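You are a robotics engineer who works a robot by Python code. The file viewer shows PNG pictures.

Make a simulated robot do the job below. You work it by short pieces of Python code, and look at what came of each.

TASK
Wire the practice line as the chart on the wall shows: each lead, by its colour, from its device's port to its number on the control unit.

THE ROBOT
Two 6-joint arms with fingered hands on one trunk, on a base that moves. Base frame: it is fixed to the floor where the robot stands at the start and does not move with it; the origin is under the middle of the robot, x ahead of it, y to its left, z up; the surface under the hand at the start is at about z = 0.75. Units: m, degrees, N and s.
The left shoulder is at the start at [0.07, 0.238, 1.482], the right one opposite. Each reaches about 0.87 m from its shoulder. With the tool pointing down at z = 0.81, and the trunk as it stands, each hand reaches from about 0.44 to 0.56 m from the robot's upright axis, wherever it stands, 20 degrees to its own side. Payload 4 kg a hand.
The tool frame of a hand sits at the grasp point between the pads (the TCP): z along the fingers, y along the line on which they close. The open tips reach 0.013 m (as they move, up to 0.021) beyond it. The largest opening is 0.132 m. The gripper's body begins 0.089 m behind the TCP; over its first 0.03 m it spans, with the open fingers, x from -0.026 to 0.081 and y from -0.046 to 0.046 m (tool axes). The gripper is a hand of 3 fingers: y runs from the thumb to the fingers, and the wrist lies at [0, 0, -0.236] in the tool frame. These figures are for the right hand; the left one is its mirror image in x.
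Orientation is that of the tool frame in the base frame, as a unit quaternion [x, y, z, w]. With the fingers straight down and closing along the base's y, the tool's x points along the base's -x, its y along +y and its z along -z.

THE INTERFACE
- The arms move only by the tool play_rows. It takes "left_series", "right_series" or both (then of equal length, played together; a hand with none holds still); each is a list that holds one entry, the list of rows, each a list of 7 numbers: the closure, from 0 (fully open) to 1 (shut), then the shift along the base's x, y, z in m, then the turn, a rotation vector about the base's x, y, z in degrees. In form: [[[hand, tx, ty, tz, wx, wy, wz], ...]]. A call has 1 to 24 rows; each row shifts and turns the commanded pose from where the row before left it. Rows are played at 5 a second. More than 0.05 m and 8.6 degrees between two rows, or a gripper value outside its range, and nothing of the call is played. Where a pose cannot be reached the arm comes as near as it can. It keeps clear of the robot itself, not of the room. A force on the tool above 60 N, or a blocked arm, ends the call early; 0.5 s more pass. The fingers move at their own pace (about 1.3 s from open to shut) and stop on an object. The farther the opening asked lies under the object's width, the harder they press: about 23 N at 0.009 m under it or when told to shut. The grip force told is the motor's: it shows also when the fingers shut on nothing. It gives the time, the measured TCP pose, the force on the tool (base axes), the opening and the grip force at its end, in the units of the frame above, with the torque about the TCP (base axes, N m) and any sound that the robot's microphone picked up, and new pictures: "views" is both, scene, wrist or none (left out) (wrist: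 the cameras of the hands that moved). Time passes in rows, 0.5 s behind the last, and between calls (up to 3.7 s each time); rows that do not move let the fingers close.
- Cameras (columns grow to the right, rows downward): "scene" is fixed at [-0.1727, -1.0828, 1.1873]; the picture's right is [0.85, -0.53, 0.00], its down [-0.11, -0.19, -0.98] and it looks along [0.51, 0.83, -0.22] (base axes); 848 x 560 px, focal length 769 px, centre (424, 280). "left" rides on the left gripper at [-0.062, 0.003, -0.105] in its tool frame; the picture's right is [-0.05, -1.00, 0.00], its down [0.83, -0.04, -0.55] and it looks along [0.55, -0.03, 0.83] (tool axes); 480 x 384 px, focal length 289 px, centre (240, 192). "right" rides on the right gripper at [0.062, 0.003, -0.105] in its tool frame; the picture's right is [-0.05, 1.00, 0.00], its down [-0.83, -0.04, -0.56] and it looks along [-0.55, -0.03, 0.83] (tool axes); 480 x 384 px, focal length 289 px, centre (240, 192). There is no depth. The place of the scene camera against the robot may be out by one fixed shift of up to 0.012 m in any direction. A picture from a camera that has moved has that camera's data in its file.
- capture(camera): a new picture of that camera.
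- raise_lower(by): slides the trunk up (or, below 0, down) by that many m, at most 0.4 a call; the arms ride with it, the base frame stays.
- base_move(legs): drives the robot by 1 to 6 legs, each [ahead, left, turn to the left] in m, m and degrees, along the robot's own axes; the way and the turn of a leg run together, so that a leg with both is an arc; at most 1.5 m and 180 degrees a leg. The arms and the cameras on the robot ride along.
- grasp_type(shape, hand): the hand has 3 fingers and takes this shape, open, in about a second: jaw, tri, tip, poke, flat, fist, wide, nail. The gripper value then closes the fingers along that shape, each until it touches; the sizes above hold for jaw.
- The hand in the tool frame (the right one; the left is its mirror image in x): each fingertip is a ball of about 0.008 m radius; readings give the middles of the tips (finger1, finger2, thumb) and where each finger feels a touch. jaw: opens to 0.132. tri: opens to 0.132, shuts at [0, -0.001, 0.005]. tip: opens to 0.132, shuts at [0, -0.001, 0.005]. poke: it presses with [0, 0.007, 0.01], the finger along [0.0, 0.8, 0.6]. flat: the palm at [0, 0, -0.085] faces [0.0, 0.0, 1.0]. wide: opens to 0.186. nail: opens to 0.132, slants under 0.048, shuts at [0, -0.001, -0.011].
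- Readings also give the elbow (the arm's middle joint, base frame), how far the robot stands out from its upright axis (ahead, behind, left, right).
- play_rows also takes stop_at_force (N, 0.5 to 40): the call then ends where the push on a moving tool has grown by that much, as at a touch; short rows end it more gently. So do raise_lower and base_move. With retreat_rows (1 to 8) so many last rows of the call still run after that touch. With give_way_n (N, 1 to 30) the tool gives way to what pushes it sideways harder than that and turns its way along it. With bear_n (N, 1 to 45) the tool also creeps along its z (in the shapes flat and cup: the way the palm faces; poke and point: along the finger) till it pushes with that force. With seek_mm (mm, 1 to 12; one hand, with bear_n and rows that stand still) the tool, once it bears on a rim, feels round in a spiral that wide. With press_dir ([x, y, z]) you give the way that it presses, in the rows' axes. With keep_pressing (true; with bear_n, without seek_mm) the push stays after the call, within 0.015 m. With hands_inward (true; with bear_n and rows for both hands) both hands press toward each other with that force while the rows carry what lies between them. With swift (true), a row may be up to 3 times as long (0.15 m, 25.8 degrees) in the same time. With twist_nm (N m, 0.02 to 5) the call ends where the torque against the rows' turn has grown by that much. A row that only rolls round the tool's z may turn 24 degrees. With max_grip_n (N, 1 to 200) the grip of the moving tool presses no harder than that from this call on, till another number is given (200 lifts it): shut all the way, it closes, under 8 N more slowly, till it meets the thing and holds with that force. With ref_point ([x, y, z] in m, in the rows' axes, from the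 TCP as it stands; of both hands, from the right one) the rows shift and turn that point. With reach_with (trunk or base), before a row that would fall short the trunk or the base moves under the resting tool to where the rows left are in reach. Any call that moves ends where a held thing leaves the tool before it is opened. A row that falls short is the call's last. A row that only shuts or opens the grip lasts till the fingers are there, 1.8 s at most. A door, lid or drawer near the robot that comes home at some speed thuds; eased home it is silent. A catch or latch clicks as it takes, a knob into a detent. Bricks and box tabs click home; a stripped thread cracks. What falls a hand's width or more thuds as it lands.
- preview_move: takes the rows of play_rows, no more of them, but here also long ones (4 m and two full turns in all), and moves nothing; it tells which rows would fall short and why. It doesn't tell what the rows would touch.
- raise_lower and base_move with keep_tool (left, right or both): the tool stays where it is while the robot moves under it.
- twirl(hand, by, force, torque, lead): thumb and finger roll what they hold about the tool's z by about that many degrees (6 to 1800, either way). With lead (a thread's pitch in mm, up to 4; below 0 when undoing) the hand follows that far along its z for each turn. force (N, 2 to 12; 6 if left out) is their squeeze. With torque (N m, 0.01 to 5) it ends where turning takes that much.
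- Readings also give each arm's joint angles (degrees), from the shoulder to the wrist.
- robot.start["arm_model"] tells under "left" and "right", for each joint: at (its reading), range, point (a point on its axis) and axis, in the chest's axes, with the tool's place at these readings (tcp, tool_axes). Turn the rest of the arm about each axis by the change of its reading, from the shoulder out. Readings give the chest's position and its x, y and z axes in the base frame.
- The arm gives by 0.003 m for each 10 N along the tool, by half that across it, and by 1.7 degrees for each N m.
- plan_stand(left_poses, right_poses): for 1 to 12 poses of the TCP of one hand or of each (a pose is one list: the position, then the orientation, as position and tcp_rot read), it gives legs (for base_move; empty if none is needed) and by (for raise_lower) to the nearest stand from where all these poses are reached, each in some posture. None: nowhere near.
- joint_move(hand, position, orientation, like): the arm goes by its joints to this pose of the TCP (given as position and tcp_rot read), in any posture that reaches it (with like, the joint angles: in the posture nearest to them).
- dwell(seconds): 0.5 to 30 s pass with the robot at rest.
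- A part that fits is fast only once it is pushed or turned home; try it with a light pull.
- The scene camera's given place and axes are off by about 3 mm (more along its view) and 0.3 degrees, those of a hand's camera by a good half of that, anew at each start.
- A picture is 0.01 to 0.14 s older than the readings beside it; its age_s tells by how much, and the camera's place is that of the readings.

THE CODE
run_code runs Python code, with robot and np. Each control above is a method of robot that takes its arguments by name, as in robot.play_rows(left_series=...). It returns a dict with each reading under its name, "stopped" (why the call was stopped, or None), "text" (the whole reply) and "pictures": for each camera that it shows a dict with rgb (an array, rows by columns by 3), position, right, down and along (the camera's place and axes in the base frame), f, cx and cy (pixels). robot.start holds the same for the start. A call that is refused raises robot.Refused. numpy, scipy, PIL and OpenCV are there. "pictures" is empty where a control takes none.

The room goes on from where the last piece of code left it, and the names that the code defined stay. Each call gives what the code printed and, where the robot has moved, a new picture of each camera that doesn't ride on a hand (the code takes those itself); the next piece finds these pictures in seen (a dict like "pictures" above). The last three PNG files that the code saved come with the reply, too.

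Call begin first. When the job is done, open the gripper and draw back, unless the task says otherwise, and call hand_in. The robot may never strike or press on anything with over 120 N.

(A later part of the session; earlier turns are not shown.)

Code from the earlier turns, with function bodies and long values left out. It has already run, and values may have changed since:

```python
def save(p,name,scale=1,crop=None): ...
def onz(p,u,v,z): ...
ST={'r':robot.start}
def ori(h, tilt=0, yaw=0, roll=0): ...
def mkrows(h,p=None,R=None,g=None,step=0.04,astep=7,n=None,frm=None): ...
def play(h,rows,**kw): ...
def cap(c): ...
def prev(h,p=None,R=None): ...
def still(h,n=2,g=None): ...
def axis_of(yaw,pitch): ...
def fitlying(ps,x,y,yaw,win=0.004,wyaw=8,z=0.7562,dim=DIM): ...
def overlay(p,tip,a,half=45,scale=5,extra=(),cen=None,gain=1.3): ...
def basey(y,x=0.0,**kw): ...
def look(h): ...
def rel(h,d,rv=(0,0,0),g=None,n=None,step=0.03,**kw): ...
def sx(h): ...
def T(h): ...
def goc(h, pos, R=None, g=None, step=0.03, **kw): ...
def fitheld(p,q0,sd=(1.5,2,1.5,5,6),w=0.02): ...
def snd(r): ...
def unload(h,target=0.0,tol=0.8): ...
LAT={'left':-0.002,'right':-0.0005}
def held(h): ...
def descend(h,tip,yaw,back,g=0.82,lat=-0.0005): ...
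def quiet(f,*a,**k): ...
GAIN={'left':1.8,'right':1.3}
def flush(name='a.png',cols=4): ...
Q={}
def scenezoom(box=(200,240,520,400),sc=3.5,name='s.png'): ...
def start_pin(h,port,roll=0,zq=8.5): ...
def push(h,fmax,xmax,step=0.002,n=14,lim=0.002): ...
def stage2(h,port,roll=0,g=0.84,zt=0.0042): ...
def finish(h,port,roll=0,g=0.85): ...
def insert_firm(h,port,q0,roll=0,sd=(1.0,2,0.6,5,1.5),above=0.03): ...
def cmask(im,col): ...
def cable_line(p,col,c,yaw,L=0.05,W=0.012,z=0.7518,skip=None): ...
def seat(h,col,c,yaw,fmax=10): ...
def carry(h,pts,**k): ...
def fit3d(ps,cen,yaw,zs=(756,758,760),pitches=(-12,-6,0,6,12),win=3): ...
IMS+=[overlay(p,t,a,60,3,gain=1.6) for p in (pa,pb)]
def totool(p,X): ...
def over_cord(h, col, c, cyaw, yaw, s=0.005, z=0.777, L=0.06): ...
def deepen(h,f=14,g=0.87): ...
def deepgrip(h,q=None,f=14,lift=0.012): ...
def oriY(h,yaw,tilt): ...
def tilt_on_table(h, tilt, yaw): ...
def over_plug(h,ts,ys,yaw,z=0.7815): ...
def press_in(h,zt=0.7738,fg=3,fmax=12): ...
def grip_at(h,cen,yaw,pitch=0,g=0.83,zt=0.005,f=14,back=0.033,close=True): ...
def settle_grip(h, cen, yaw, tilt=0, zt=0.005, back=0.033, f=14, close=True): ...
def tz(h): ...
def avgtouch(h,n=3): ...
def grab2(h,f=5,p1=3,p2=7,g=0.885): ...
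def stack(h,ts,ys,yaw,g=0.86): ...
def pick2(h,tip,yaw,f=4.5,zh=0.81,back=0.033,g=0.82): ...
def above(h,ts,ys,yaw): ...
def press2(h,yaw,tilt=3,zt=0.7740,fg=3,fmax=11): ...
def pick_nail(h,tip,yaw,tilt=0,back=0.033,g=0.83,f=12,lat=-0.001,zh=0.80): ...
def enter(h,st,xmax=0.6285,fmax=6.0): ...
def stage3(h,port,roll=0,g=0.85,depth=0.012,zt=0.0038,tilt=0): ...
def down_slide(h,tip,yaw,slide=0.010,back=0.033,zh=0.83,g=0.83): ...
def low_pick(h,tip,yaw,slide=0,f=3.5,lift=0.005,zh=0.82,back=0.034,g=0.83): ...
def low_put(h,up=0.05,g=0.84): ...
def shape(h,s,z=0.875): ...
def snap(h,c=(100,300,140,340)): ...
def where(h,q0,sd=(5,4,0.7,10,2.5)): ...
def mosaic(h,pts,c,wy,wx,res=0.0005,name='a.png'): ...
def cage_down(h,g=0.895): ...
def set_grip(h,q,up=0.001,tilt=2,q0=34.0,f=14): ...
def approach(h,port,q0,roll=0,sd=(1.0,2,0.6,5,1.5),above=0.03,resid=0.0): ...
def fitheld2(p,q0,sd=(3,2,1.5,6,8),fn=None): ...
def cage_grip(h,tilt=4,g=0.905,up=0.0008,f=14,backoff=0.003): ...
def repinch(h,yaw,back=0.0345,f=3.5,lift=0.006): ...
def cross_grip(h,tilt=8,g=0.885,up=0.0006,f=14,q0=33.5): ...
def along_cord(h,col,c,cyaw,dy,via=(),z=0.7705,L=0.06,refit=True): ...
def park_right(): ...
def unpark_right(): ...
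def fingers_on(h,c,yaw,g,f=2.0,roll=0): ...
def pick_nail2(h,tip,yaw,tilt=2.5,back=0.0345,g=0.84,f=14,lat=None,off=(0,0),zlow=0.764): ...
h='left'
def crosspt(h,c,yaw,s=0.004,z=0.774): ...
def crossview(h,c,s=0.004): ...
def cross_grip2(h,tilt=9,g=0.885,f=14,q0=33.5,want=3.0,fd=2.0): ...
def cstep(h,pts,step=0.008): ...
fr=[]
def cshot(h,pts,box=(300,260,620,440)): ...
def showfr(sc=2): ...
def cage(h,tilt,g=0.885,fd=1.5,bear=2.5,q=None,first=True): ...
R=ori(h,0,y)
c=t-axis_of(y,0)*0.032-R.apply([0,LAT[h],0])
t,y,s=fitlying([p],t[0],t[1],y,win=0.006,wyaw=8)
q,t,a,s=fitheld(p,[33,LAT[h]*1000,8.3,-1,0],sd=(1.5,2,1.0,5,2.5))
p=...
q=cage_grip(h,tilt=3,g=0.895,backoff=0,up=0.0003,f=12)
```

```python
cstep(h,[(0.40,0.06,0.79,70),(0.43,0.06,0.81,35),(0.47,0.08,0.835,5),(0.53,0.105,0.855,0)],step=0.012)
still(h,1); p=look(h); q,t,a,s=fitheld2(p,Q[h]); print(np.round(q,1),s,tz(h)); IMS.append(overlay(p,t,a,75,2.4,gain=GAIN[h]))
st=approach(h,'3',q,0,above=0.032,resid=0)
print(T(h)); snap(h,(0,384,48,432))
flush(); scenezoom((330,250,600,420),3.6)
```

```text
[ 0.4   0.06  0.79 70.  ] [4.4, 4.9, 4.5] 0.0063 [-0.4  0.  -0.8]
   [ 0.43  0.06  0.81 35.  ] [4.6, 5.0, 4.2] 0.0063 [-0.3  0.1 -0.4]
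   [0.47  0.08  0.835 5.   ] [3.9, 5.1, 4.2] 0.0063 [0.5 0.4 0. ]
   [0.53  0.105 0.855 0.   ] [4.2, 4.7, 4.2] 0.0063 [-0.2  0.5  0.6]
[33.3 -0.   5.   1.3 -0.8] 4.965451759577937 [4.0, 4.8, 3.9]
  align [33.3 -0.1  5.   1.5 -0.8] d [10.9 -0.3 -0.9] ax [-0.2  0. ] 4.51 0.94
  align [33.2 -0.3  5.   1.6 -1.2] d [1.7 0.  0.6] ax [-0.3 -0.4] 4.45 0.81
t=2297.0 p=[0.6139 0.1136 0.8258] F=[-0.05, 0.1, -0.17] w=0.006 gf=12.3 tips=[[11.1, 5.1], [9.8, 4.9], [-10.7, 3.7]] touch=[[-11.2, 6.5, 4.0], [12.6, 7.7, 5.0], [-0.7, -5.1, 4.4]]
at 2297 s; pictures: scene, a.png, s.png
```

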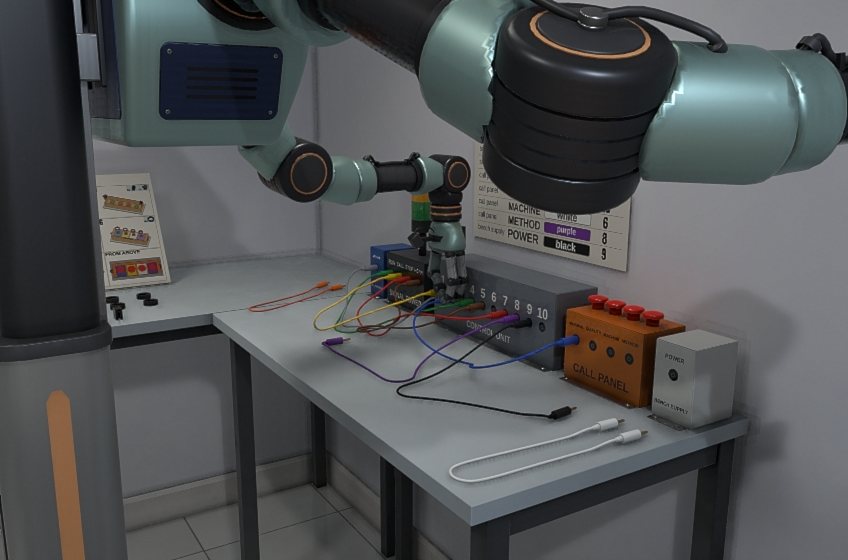

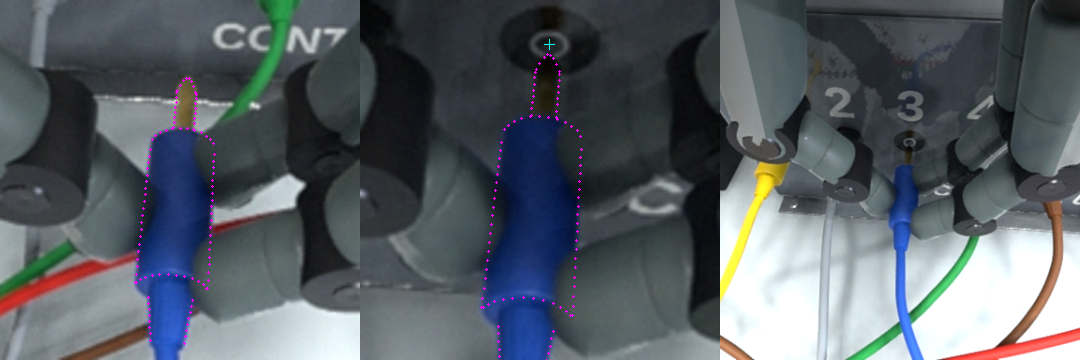

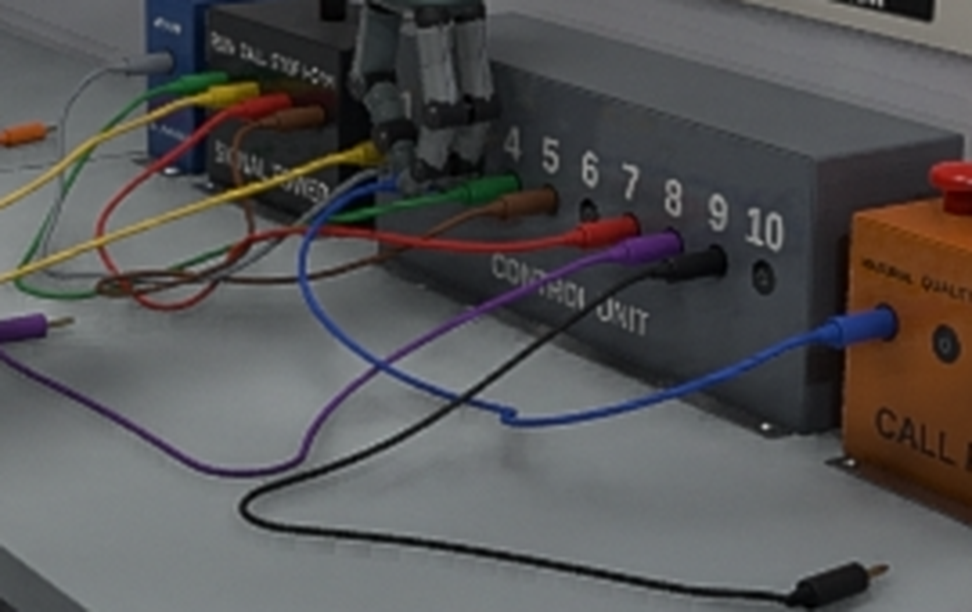

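```python
sn,dep=enter(h,st,xmax=0.6275,fmax=5.5); print(sn,dep)
f=unload(h,0,1.0); print(f,T(h)); p,q,t,a=where(h,Q[h]); print(t)
flush()
```

```text
push [-0.38  0.01  0.51] 0.6188 11.9 
   push [-0.67  0.16 -0.1 ] 0.6211 11.9 
   push [-2.56  0.07 -0.09] 0.6226 11.8 
   push [-4.08  0.04  0.37] 0.6235 12.0 
   push [-2.76  0.74  0.49] 0.6239 11.4 
   push [-3.17 -0.01  0.21] 0.6275 12.2 
   push [-4.48 -1.    0.15] 0.6283 11.9 
  depth 12.1
  in hand [32.7 -0.7  5.5  2.2  4. ]
False 0.011565024753556042
[ 0.17 -1.38 -0.91] t=2308.4 p=[0.6271 0.1137 0.8273] F=[0.17, -1.38, -0.91] w=0.0061 gf=11.9 tips=[[10.8, 4.6], [9.4, 4.8], [-10.6, 3.6]] touch=[[-12.1, 7.3, 4.9], [12.0, 7.3, 4.5], [0.6, -5.2, 3.8]]
  where [33.3 -0.6  5.1  2.2 -0.9] 4.09 [0.6282 0.1145 0.826 ]
[0.6616 0.1146 0.8207]
at 2308 s; pictures: scene, a.png
```

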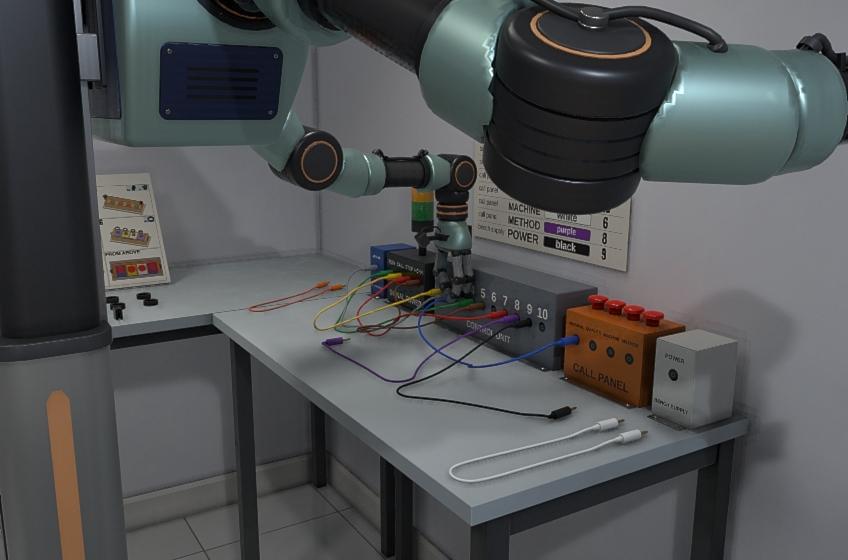

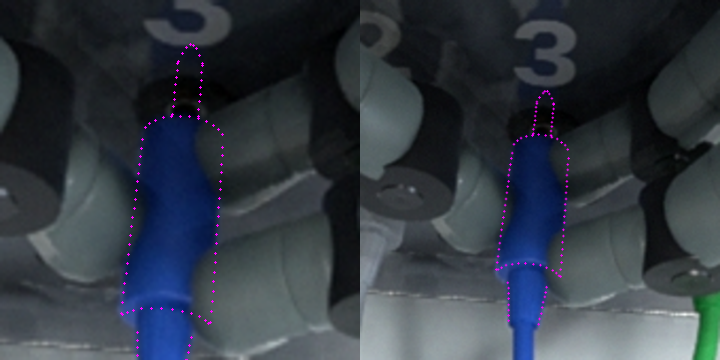

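```python
sn=stage3(h,'3',0,g=0.882,depth=0.0116,zt=0.0052,tilt=3); print(sn)
if sn: finish(h,'3',0,g=0.882)
flush(); scenezoom((330,250,600,420),3.6)
```

```text
regrip [40.5  0.   3.6  0.1 -1.6] 4.71 tcp [0.6212 0.114  0.8228] e [-0.   2.  -1.7]
  regrip [39.5 -1.7  4.6  0.1 -2.5] 4.9 tcp [0.6214 0.1135 0.8255] e [-0.7  0.3  1. ]
   t=2313.5 p=[0.6205 0.1114 0.8249] F=[-0.51, 0.18, 0.03] w=0.0077 gf=20.1 tips=[[10.2, 3.1], [12.3, 4.5], [-10.9, 4.7]] touch=[[-9.6, 5.8, 3.9], [11.3, 7.1, 4.6], [-0.1, -4.8, 4.1]]
   push [-4.79 -0.13  0.53] 0.6208 20.4 
   push [-7.91 -0.17  0.4 ] 0.6221 20.1 
   push [-10.03   0.21  -0.14] 0.6226 20.3 
   push [-12.12   0.44   0.76] 0.623 20.7 
   push [-10.84  -0.47   0.7 ] 0.6261 19.7 ['heard: snap']
  SNAP, seated [-12.75  -0.02   0.48] [0.6285 0.1115 0.8252]
True
  final depth/yaw/pitch [17.9  2.4  1.4] 4.86
at 2326 s; pictures: scene, a.png, s.png
```

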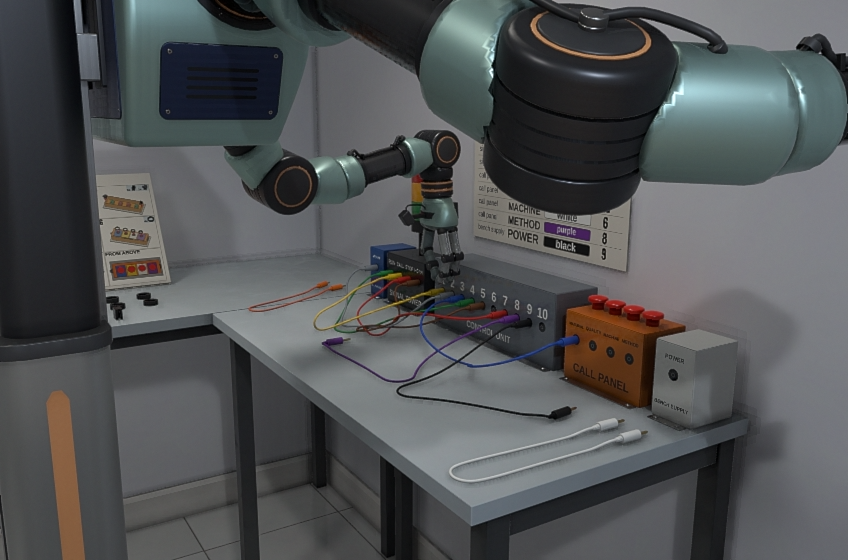

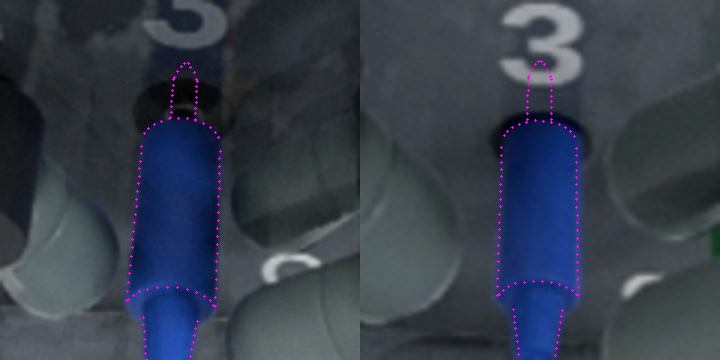

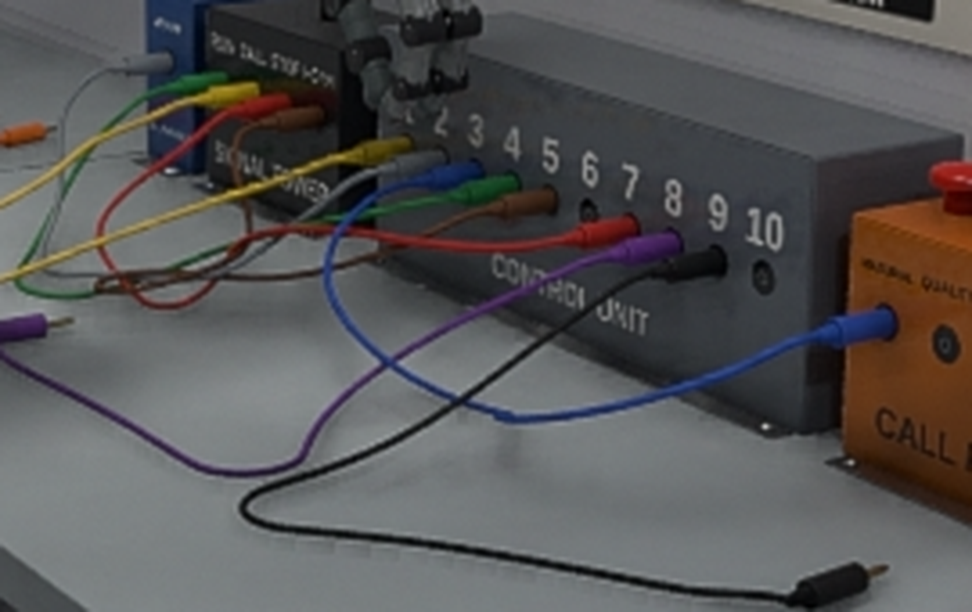

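```python
goc(h,[0.55,0.10,0.89],ori(h,0,0),g=0.78); goc(h,[0.47,0.06,0.885],ori(h,0,0))
ps=mosaic(h,[(0.40,0.10,0.875),(0.40,0.0,0.875)],(0.44,0.03),0.36,0.32,res=0.00045,name='b.png')
goc(h,[0.45,0.06,0.885],ori(h,0,0))
basey(-0.545)
ps=mosaic(h,[(0.38,-0.12,0.875),(0.38,-0.22,0.875),(0.39,-0.33,0.875),(0.52,-0.35,0.885),(0.50,-0.22,0.885)],(0.45,-0.24),0.48,0.38,name='a.png')
p=look(h); prev(h,np.array([0.556,-0.375,0.764]),ori(h,0,-2))
```

```text
base [0.0061, -0.5465, -0.1] None
every row is in reach
left fingertips at the last pose, as now bent (base frame): [[0.542, -0.449, 0.76], [0.566, -0.45, 0.76], [0.559, -0.3, 0.761]]
at 2344 s; pictures: scene, b.png, a.png
```

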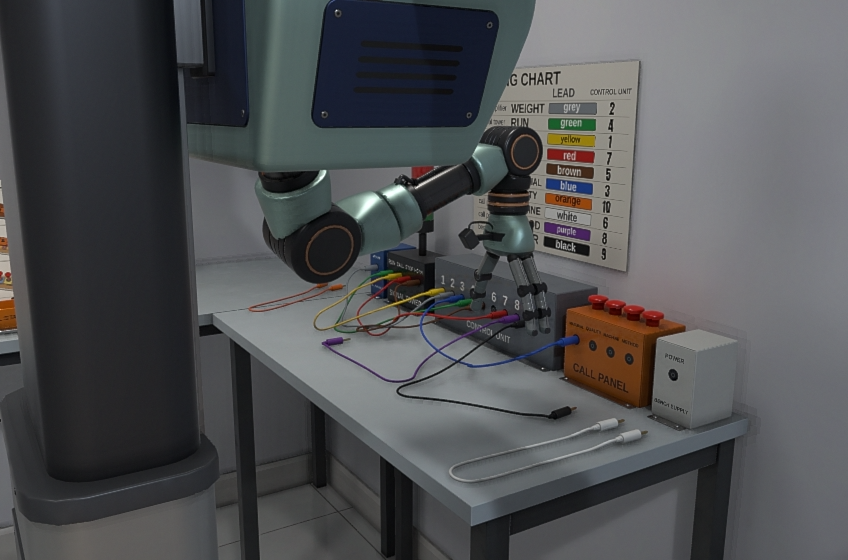

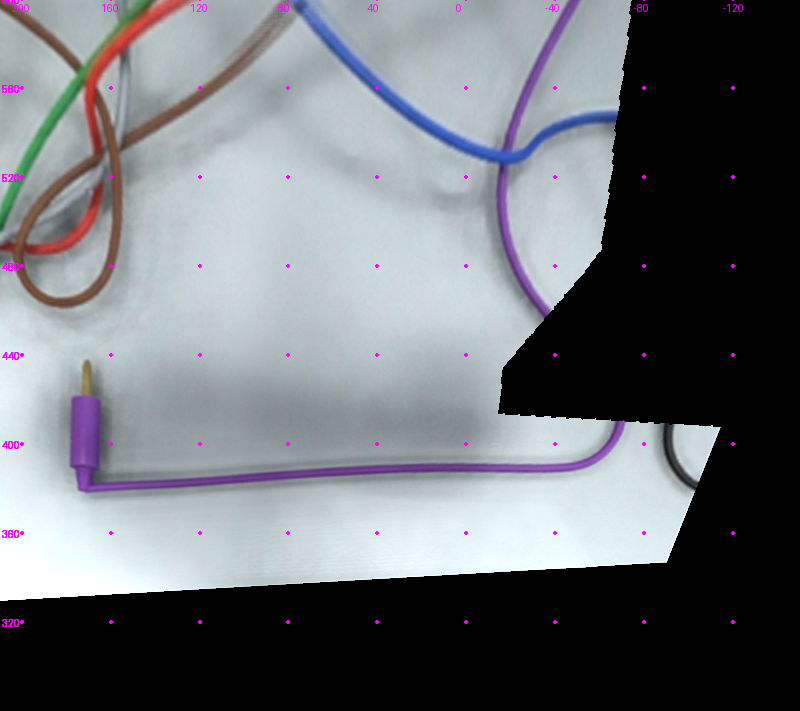

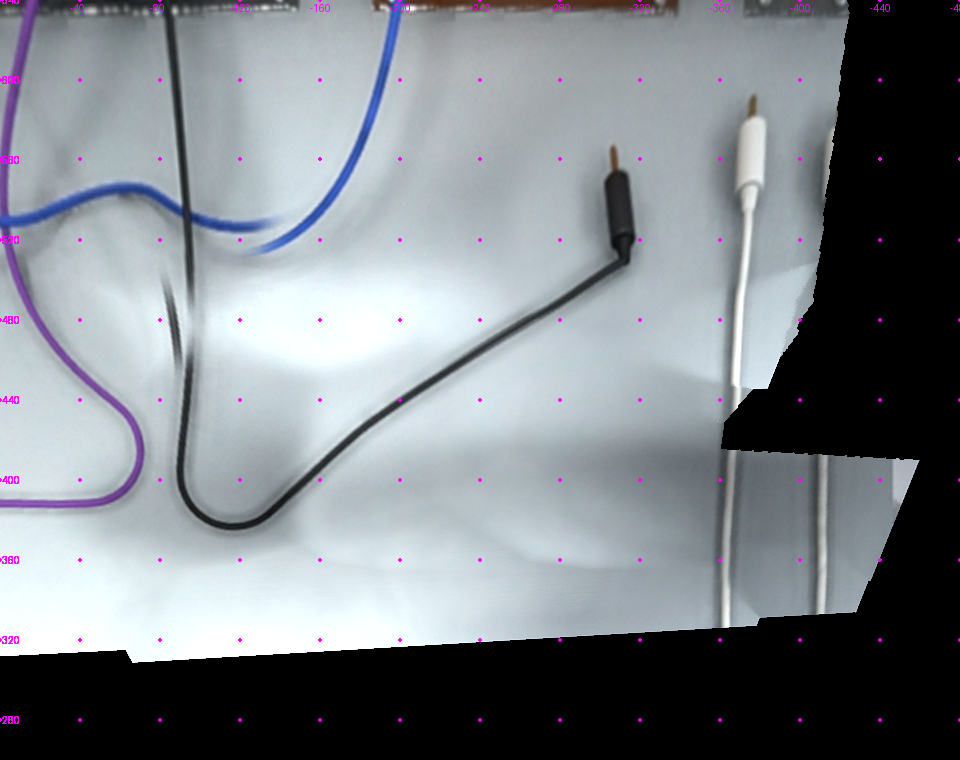

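```python
goc(h,[0.556,-0.375,0.87],ori(h,0,-2),g=0.8)
tip,yaw=low_pick(h,np.array([0.5915,-0.3768,0.7562]),-2,lift=0.005,g=0.85)
flush()
```

```text
hover fit [ 0.5905 -0.3756  0.7562] -2.2 4.77
fit [ 0.591  -0.3769  0.7562] -2.1 4.25 corr [1.2 2.8]
held True [31.9 -2.   7.9 -1.7  1.1] 4.65 [7.6, 7.3, 7.6] 0.0067 [ 0.5574 -0.3766  0.7691]
at 2359 s; pictures: scene, a.png
```

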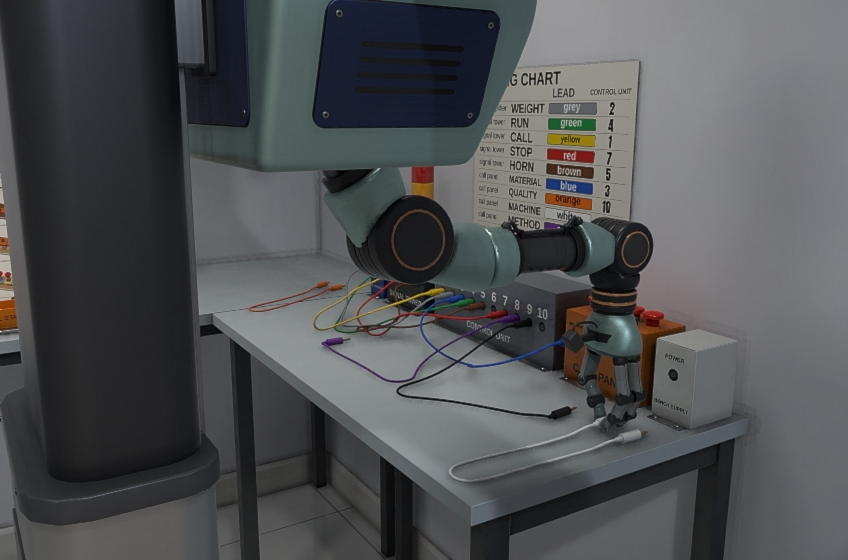

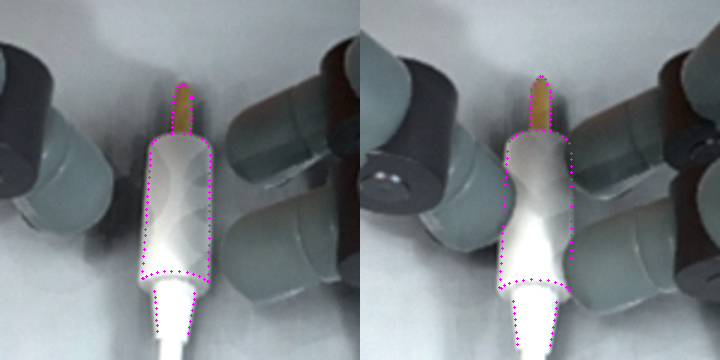

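```python
try:
    cshot(h,[(0.50,-0.370,0.7675,5),(0.46,-0.335,0.7675,18),(0.42,-0.275,0.7675,40),(0.38,-0.22,0.7675,62),(0.348,-0.16,0.7675,75),(0.338,-0.125,0.7675,82)],box=(330,330,690,510))
finally:
    if fr: showfr(1.5)
```

```text
[ 0.5   -0.37   0.768  5.   ] [8.3, 7.8, 7.9] 0.0066 [ 0.2 -0.7  0.3]
   [ 0.46  -0.335  0.768 18.   ] [7.7, 7.6, 6.9] 0.0066 [ 1.   0.  -0.5]
   [ 0.42  -0.275  0.768 40.   ] [7.6, 8.1, 7.2] 0.0066 [ 0.3  0.5 -0.8]
   [ 0.38  -0.22   0.768 62.   ] [7.6, 7.9, 7.2] 0.0066 [-0.4 -0.7  0.5]
   [ 0.348 -0.16   0.768 75.   ] [8.4, 8.1, 7.5] 0.0069 [ 0.4 -0.5  0.7]
   [ 0.338 -0.125  0.768 82.   ] [6.6, 8.2, 7.5] 0.0069 [ 0.2  0.6 -0.6]
at 2372 s; pictures: scene, s.png
```

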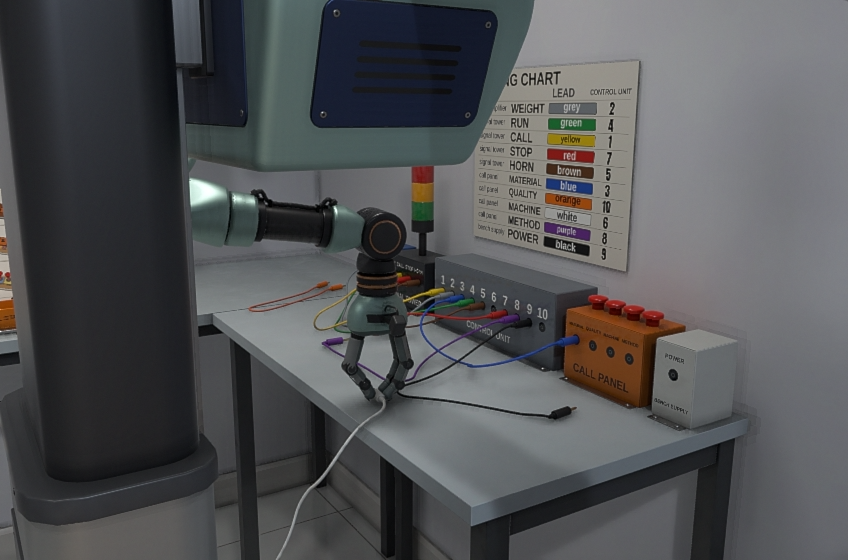

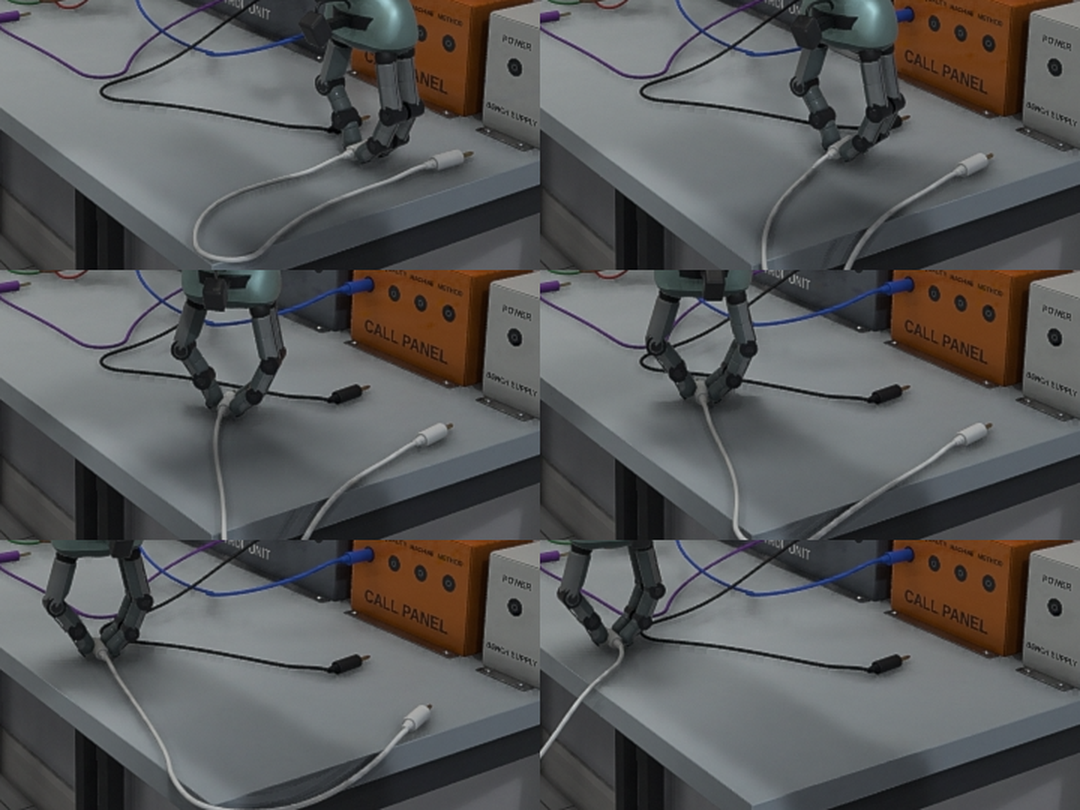

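```python
quiet(rel,h,[0,0,-0.006],n=6,stop_at_force=1.2)
r=play(h,[[1.0,0,0,0,0,0,0]]*4,bear_n=2.5,keep_pressing=True); print(T(h),r['stopped'])
p=look(h); q,t,a,s=fitheld(p,Q[h]); print(np.round(q,1),s,p['tcp'])
save(np.clip(p['rgb'][::-1,::-1]*1.3,0,255).astype(np.uint8),'a.png',2)
ps=cap('scene'); save(ps,'s.png',3,(200,340,480,560))
print(onz(ps,352,433,0.752),onz(ps,382,402,0.756))
print(r['text'])
```

```text
t=2377.6 p=[ 0.337  -0.1239  0.7683] F=[-0.12, 0.34, 2.07] w=0.0076 gf=3.4 tips=[[9.5, 4.9], [11.5, 5.2], [-12.7, 2.9]] touch=[[-10.5, 4.5, 6.6], [12.3, 4.1, 6.9], [-0.1, -6.1, 7.3]] None
[30.4 -2.6  7.6  1.9 -1.2] 4.339789117515206 [ 0.3376 -0.1232  0.7668]
[ 0.2597 -0.1943  0.752 ] [ 0.3445 -0.1247  0.756 ]
time: 2377.6
left_position: [0.337, -0.1239, 0.7683]
left_tcp_rot: [0.754, 0.657, 0.0, 0.0]
left_ft_force: [-0.2, 0.0, 2.3]
left_mean force: [-0.12, 0.34, 2.07]
left_still pressing with: 2.5
left_torque: [-0.03, -0.01, 0.01]
left_gripper_width: 0.0076
left_gripper_force: 3.4
left_shape: jaw
left_fingertips: [[-0.0121, 0.0095, 0.0049], [0.0106, 0.0115, 0.0052], [-0.0006, -0.0127, 0.0029]]
left_touch: [[-0.0105, 0.0045, 0.0066], [0.0123, 0.0041, 0.0069], [-0.0001, -0.0061, 0.0073]]
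left_joint angles: [-18.3, 41.5, 0.0, 102.5, 39.6, -81.2, 0.4]
left_elbow: [0.0306, -0.0994, 1.0742]
right_position: [0.4368, -1.1701, 0.9591]
right_tcp_rot: [0.301, 0.953, 0.002, -0.002]
right_ft_force: [0.2, 1.0, -0.5]
right_mean force: [-0.29, 0.47, -0.24]
right_torque: [0.0, 0.02, 0.03]
right_gripper_width: 0.0522
right_gripper_force: 0.0
right_shape: jaw
right_fingertips: [[0.0117, 0.0349, 0.0049], [-0.0116, 0.0341, 0.005], [0.0003, -0.0345, 0.0049]]
right_joint angles: [12.6, 63.6, 0.0, 75.4, 61.6, -95.9, -68.0]
right_elbow: [0.1363, -1.0703, 1.1807]
left joints allow a turn about the tool's z of: [170.0, -170.0]
trunk travel left (down, up): [-0.758, 0.182]
robot x, y, heading: [0.0061, -0.5465, -0.1]
stands out: [0.489, 0.244, 0.521, 0.687]
chest position: [0.0071, -0.5492, 1.3123]
chest axes: [[1.0, 0.0007, -0.0014], [-0.0007, 1.0, 0.0006], [0.0014, -0.0006, 1.0]]
at 2380 s; pictures: scene, a.png, s.png
```

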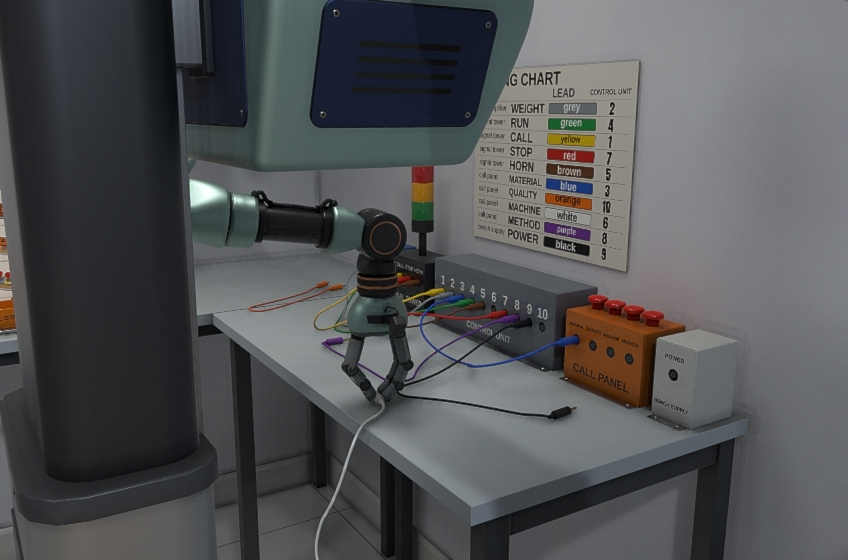

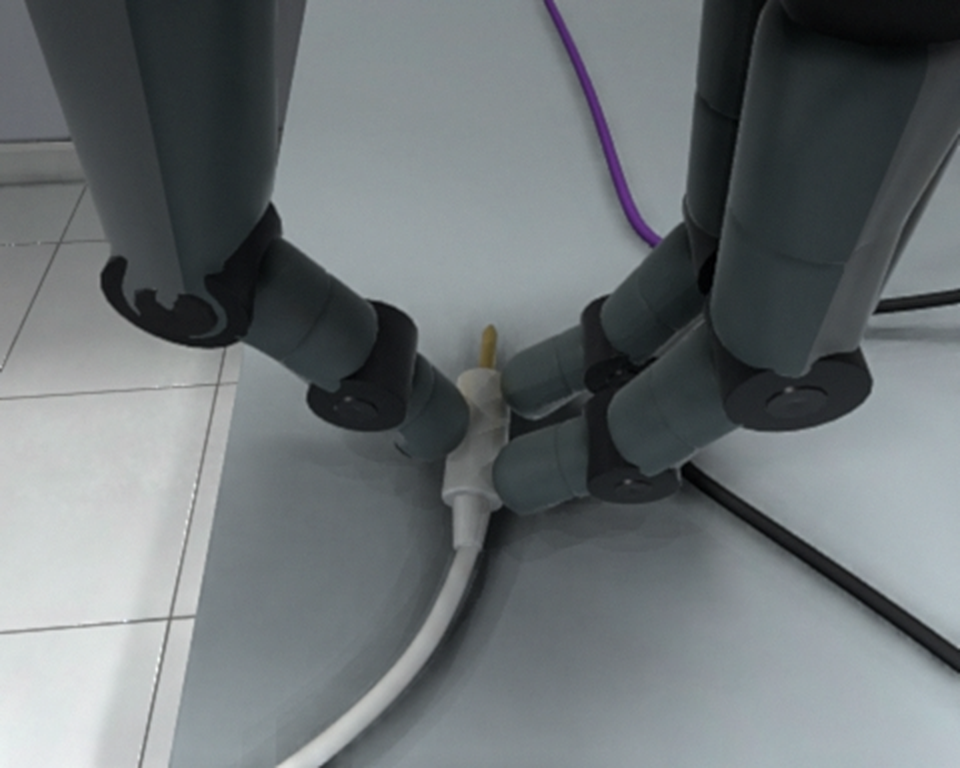

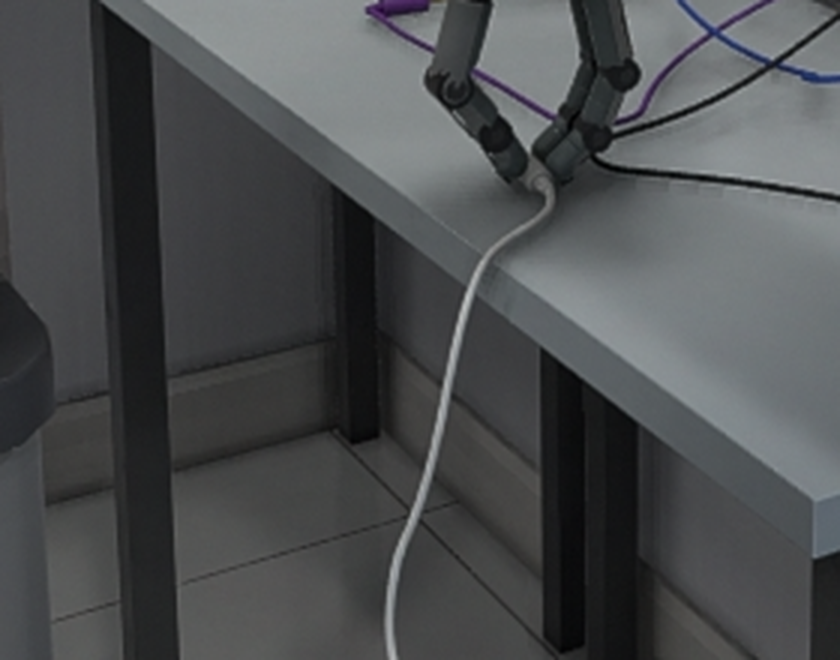

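```python
def PO(p,R): return [*map(float,p),*map(float,R.as_quat())]
for A,ya,P,yp,ro in [((0.47,-0.365),-5,(0.315,-0.345),-7,30),((0.45,-0.33),10,(0.31,-0.36),10,30),((0.43,-0.30),30,(0.31,-0.37),30,30),((0.345,-0.07),80,(0.30,-0.16),40,30),((0.47,-0.365),-5,(0.315,-0.345),-7,0)]:
    try:
        r=robot.plan_stand(left_poses=[PO((*A,0.76),ori('left',0,ya)),PO((*A,0.87),ori('left',0,ya))],right_poses=[PO((*P,0.765),ori('right',0,yp,ro)),PO((*P,0.83),ori('right',0,yp,ro))])
        print(A,P,ro,'->',r['text'])
    except Exception as e: print(A,e)
```

```text
(0.47, -0.365) (0.315, -0.345) 30 -> legs: None
by: None
(0.45, -0.33) (0.31, -0.36) 30 -> legs: None
by: None
(0.43, -0.3) (0.31, -0.37) 30 -> legs: None
by: None
(0.345, -0.07) (0.3, -0.16) 30 -> legs: None
by: None
(0.47, -0.365) (0.315, -0.345) 0 -> legs: None
by: None
at 2384 s; pictures: scene
```

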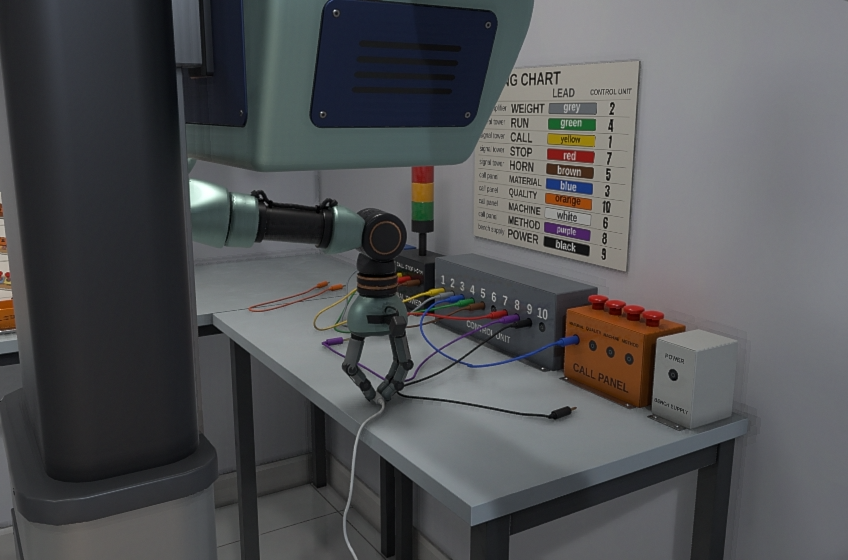

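```python
import re
bx,by,bh=ST['r']['robot x, y, heading']
def scan(xr,z,R,y0=-0.30,n=16,dy=0.025):
    rows=mkrows('right',np.array([bx+xr,by+y0,z]),R,step=0.3,astep=60); k=len(rows)
    rows+=[[0.6,0,dy,0,0,0,0]]*n
    t=robot.preview_move(right_series=[rows])['text']
    m=re.search(r'\(row (\d+): ([^;]*);',t)
    if m is None: return 'all',t[:60]
    i=int(m.group(1)); return round(y0+(i-k-1)*dy,3),m.group(2)
for xr in (0.35,0.45,0.5,0.55,0.6,0.63):
    for z in (0.77,0.87,0.97):
        print(xr,z,scan(xr,z,ori('right',0,0)))
print(T(h))
```

```text
0.35 0.77 (-0.2, "the arm would meet the robot's body")
0.35 0.87 (-0.275, 'joint 5 at its end (1 is at the shoulder)')
0.35 0.97 (-0.325, 'joint 5 at its end (1 is at the shoulder)')
0.45 0.77 (-0.2, "the arm would meet the robot's body")
0.45 0.87 (-0.2, "the arm would meet the robot's body")
0.45 0.97 (-0.325, 'joint 5 at its end (1 is at the shoulder)')
0.5 0.77 (-0.175, "the arm would meet the robot's body")
0.5 0.87 (-0.2, "the arm would meet the robot's body")
0.5 0.97 (-0.325, 'joint 5 at its end (1 is at the shoulder)')
0.55 0.77 (-0.15, "the arm would meet the robot's body")
0.55 0.87 (-0.15, "the arm would meet the robot's body")
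0.55 0.97 (-0.325, 'joint 5 at its end (1 is at the shoulder)')
0.6 0.77 (-0.05, 'the arm is stretched')
0.6 0.87 (-0.1, "the arm would meet the robot's body")
0.6 0.97 (-0.325, 'joint 5 at its end (1 is at the shoulder)')
0.63 0.77 (-0.175, 'the arm is stretched')
0.63 0.87 (-0.025, 'joint 2 at its end (1 is at the shoulder)')
0.63 0.97 (-0.075, "the arm would meet the robot's body")
t=2377.6 p=[ 0.337  -0.1239  0.7683] F=[-0.12, 0.34, 2.07] w=0.0076 gf=3.4 tips=[[9.5, 4.9], [11.5, 5.2], [-12.7, 2.9]] touch=[[-10.5, 4.5, 6.6], [12.3, 4.1, 6.9], [-0.1, -6.1, 7.3]]
at 2390 s; pictures: scene
```

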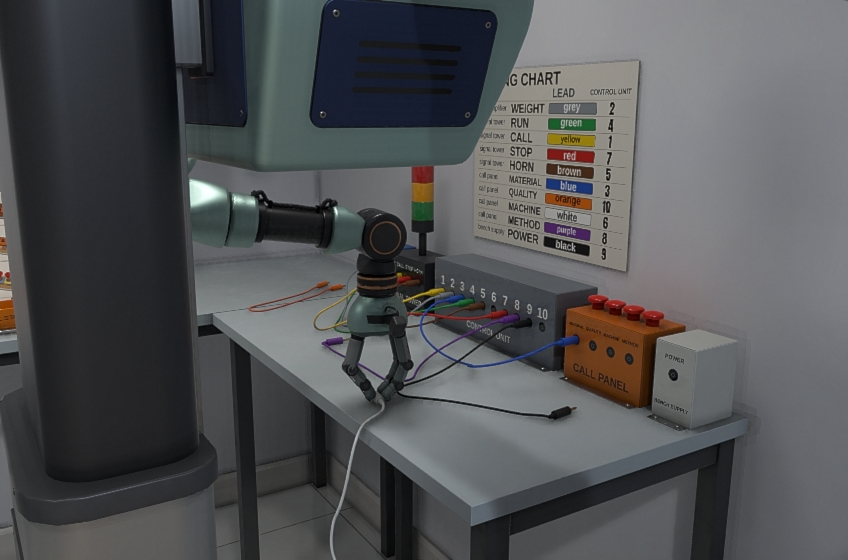

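```python
def pdrag(h,pts,bear=2.0,step=0.008,keep=True):
    for P in pts:
        p=look(h); d=np.array([P[0],P[1],0])-p['tcp']; d[2]=0
        rv=(ori(h,0,P[2])*p['R'].inv()).as_rotvec(degrees=True)
        r=rel(h,d,rv,step=step,bear_n=bear,keep_pressing=keep)
        p=look(h); q,t,a,s=fitheld(p,Q[h]); Q[h]=q
        print('  ',P,np.round(p['tcp'],4),np.round(q,1),round(s,2),tz(h),r[h+'_gripper_width'],np.round(r[h+'_ft_force'],1))
        IMS.append(overlay(p,t,a,110,2.4,gain=1.3))
        if r['stopped'] or not held(h) or q[0]<29: print('ENDED'); return False
    return True
Q[h]=np.array([30.4,-2.6,7.6,1.9,-1.2])
pdrag(h,[(0.338,-0.15,82),(0.34,-0.19,80)],bear=2.5)
flush()
```

```text
(0.338, -0.15, 82) [ 0.3377 -0.1505  0.7669] [30.4 -2.5  7.4  2.5 -1.4] 4.33 [8.3, 8.4, 8.6] 0.008 [0.2 0.7 1.8]
   (0.34, -0.19, 80) [ 0.3387 -0.1911  0.769 ] [30.5 -2.8  7.7  2.2 -1.5] 4.42 [None, 9.4, 8.1] 0.0056 [-0.3  0.9  1.8]
at 2398 s; pictures: scene, a.png
```

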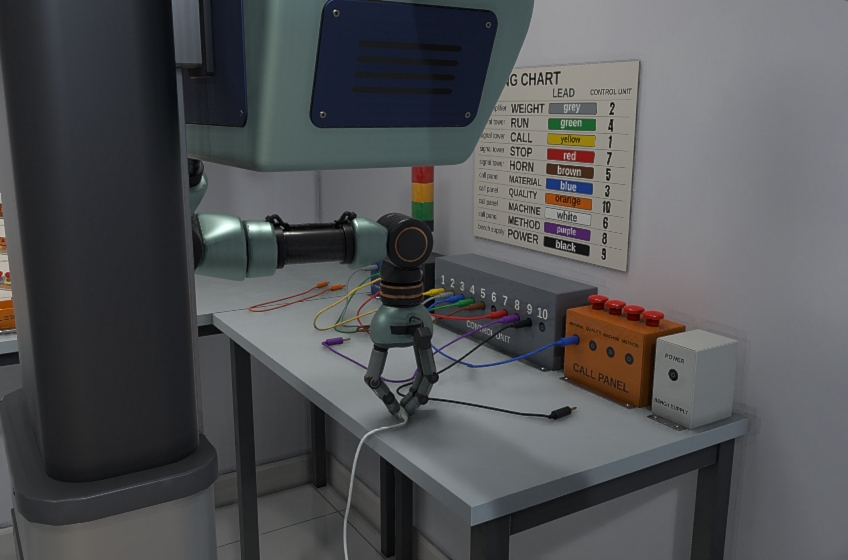

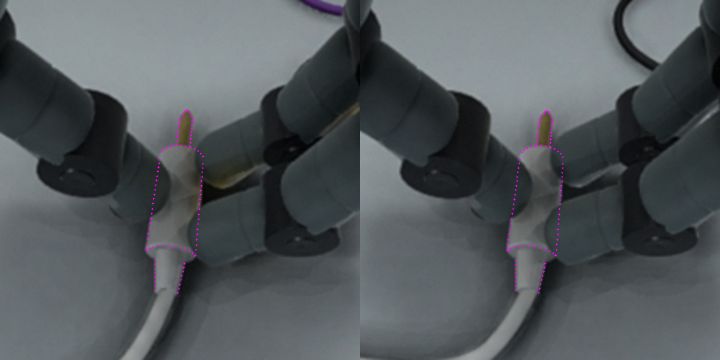

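```python
for b,fg in [(5,2.5),(6,2.0)]:
    r=play(h,[[1.0,0,0,0,0,0,0]]*6,bear_n=b,max_grip_n=fg,keep_pressing=True); p=look(h); print(np.round(p['tcp'],4),T(h))
t,y,s=fitlying([p],0.344,-0.160,80,win=0.005,wyaw=8); e=p['R'].inv().apply(t-axis_of(y,0)*0.033-p['tcp']); print(t,y,s,np.round(e*1000,1))
IMS.append(overlay(p,t,axis_of(y,0),75,4.8,gain=1.8)); flush()
```

```text
[ 0.3389 -0.1914  0.7686] t=2401.1 p=[ 0.3395 -0.1897  0.7678] F=[-0.65, 0.89, 4.35] w=0.0059 gf=2.6 tips=[[8.9, 4.4], [8.9, 5.0], [-11.4, 4.0]] touch=[[-11.3, 4.5, 9.0], [12.2, 5.2, 9.7], [-0.8, -7.1, 8.9]]
[ 0.3391 -0.1915  0.7686] t=2402.5 p=[ 0.3396 -0.1899  0.7678] F=[-0.83, 1.19, 5.7] w=0.005 gf=1.5 tips=[[9.0, 4.8], [8.9, 5.0], [-11.4, 4.0]] touch=[[-11.5, 3.4, 10.5], [12.1, 5.1, 10.3], [-0.5, -7.3, 8.4]]
[ 0.3432 -0.1578  0.7562] 77.83502432688289 3.692169427871704 [ 0.8 -3.1 12.4]
at 2403 s; pictures: scene, a.png
```

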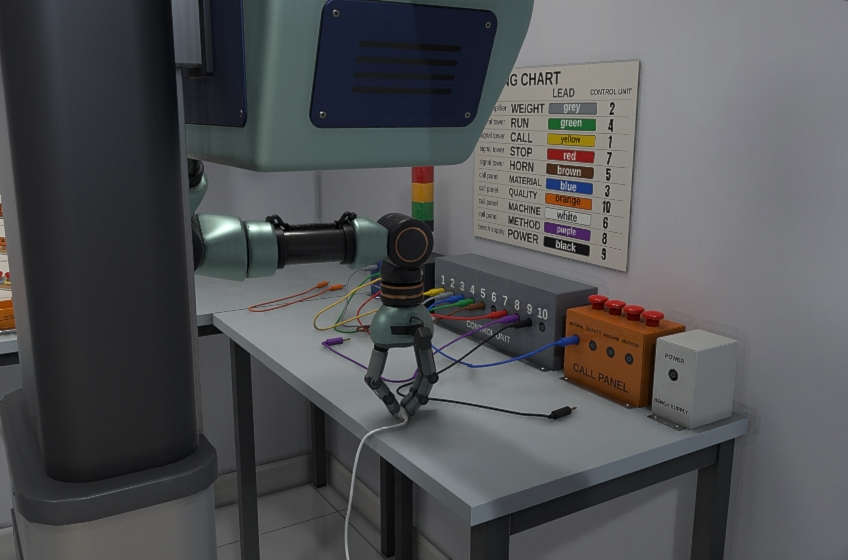

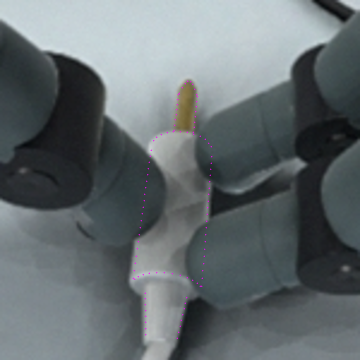

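```python
def pfit(h,show=True):
    p=look(h); fw=p['R'].apply([sx(h),0,0]); yw=np.degrees(np.arctan2(fw[1],fw[0])); c=p['tcp']+p['R'].apply([PQ[0],PQ[1],0])+axis_of(yw+PQ[2],0)*0.033
    t,y,s=fitlying([p],c[0],c[1],yw+PQ[2],win=0.002,wyaw=4); e=p['R'].inv().apply(t-axis_of(y,0)*0.033-p['tcp'])
    if show: IMS.append(overlay(p,t,axis_of(y,0),110,2.4,gain=1.5))
    return p,e,y-yw,s
PQ=[0.0008,-0.003,-2]
def pdrag(h,pts,bear=5.0,step=0.006):
    for P in pts:
        p=look(h); d=np.array([P[0],P[1],0])-p['tcp']; d[2]=0
        rv=(ori(h,0,P[2])*p['R'].inv()).as_rotvec(degrees=True)
        n=int(max(1,np.ceil(np.linalg.norm(d)/step),np.ceil(np.linalg.norm(rv)/5)))
        r=rel(h,d,rv,n=n,bear_n=bear,keep_pressing=True)
        p,e,dy,s=pfit(h); PQ[:]=[e[0],e[1],dy]
        print('  ',P,np.round(p['tcp'],4),np.round(e*1000,1),round(dy,1),round(s,2),tz(h),r[h+'_gripper_width'],np.round(r[h+'_ft_force'],1))
        if r['stopped'] or tz(h) is None or abs(e[0])>0.005 or abs(e[1]+0.002)>0.004 or abs(dy)>12: print('ENDED'); return False
    return True
pdrag(h,[(0.340,-0.22,80),(0.342,-0.26,75),(0.346,-0.28,45)])
flush()
```

```text
(0.34, -0.22, 80) [ 0.3418 -0.2184  0.7685] [ 1.5 -3.  12.3] -2.7 3.75 [10.0, 9.5, 9.0] 0.0044 [0.2 1.1 4.1]
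   (0.342, -0.26, 75) [ 0.3408 -0.2605  0.769 ] [ 3.1 -3.1 12.8] -2.7 3.7 [10.7, 10.2, 9.1] 0.0046 [0.4 1.3 4.5]
   (0.346, -0.28, 45) [ 0.3466 -0.28    0.7666] [ 2.  -3.  10.4] 0.2 3.89 [9.7, 10.3, 8.9] 0.0059 [-0.7  1.9  3.8]
at 2409 s; pictures: scene, a.png
```

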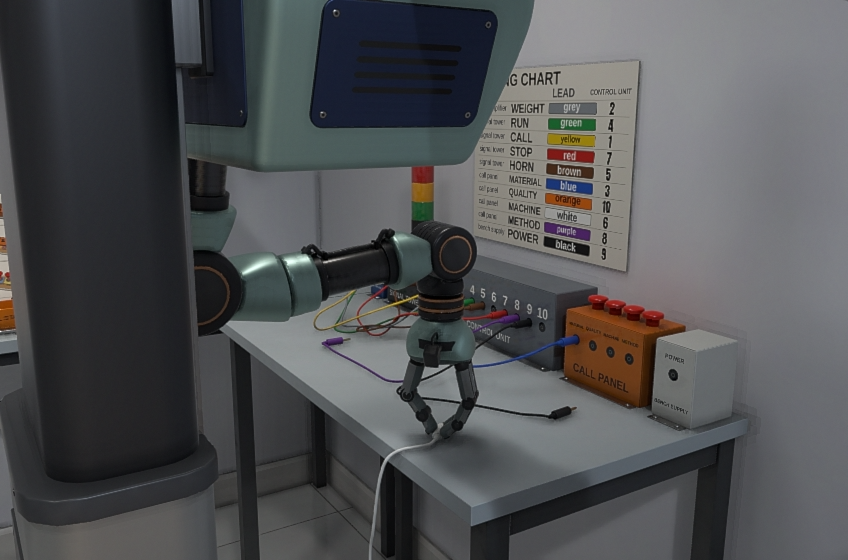

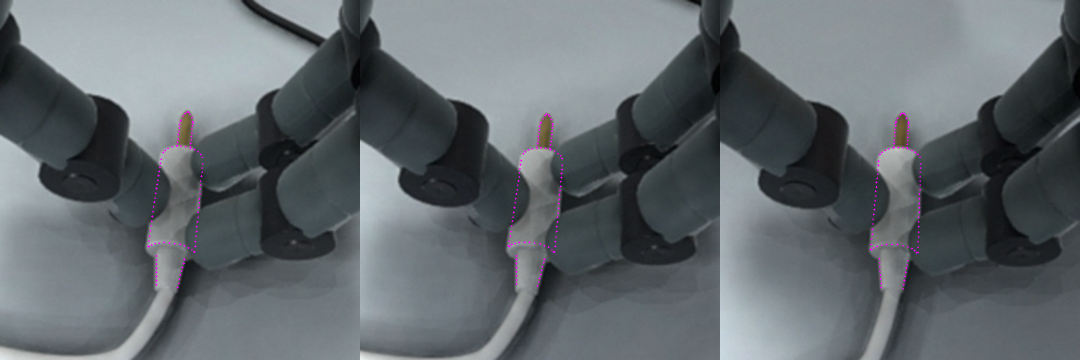

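```python
pdrag(h,[(0.35,-0.295,10),(0.36,-0.305,-22),(0.40,-0.323,-24),(0.44,-0.341,-24),(0.478,-0.355,-15)])
flush(); print(ST['r']['left_joint angles'])
```

```text
(0.35, -0.295, 10) [ 0.35   -0.294   0.7683] [ 4.7 -3.6 12.1] 6.6 3.77 [9.0, 8.8, 9.3] 0.0057 [-0.6  0.5  3.9]
   (0.36, -0.305, -22) [ 0.3582 -0.305   0.7675] [ 3.  -3.3 11.3] 9.8 3.89 [9.4, 9.2, 8.4] 0.0057 [-1.1  1.1  4.5]
   (0.4, -0.323, -24) [ 0.3997 -0.3245  0.7676] [ 2.  -2.5 11.4] 5.0 3.84 [9.4, 9.5, 9.0] 0.0057 [-2.4  1.5  4.3]
   (0.44, -0.341, -24) [ 0.4402 -0.3411  0.767 ] [ 0.9 -2.4 10.8] 4.1 3.9 [9.3, 9.8, 9.7] 0.0062 [-2.2 -1.1  5.1]
   (0.478, -0.355, -15) [ 0.4779 -0.3558  0.7659] [-0.4 -2.5  9.7] 2.8 4.02 [8.2, 8.7, 9.7] 0.0062 [-0.7  2.4  3.5]
[9.6, -6.8, 0.0, 85.9, -6.9, -95.1, -104.6]
at 2421 s; pictures: scene, a.png
```

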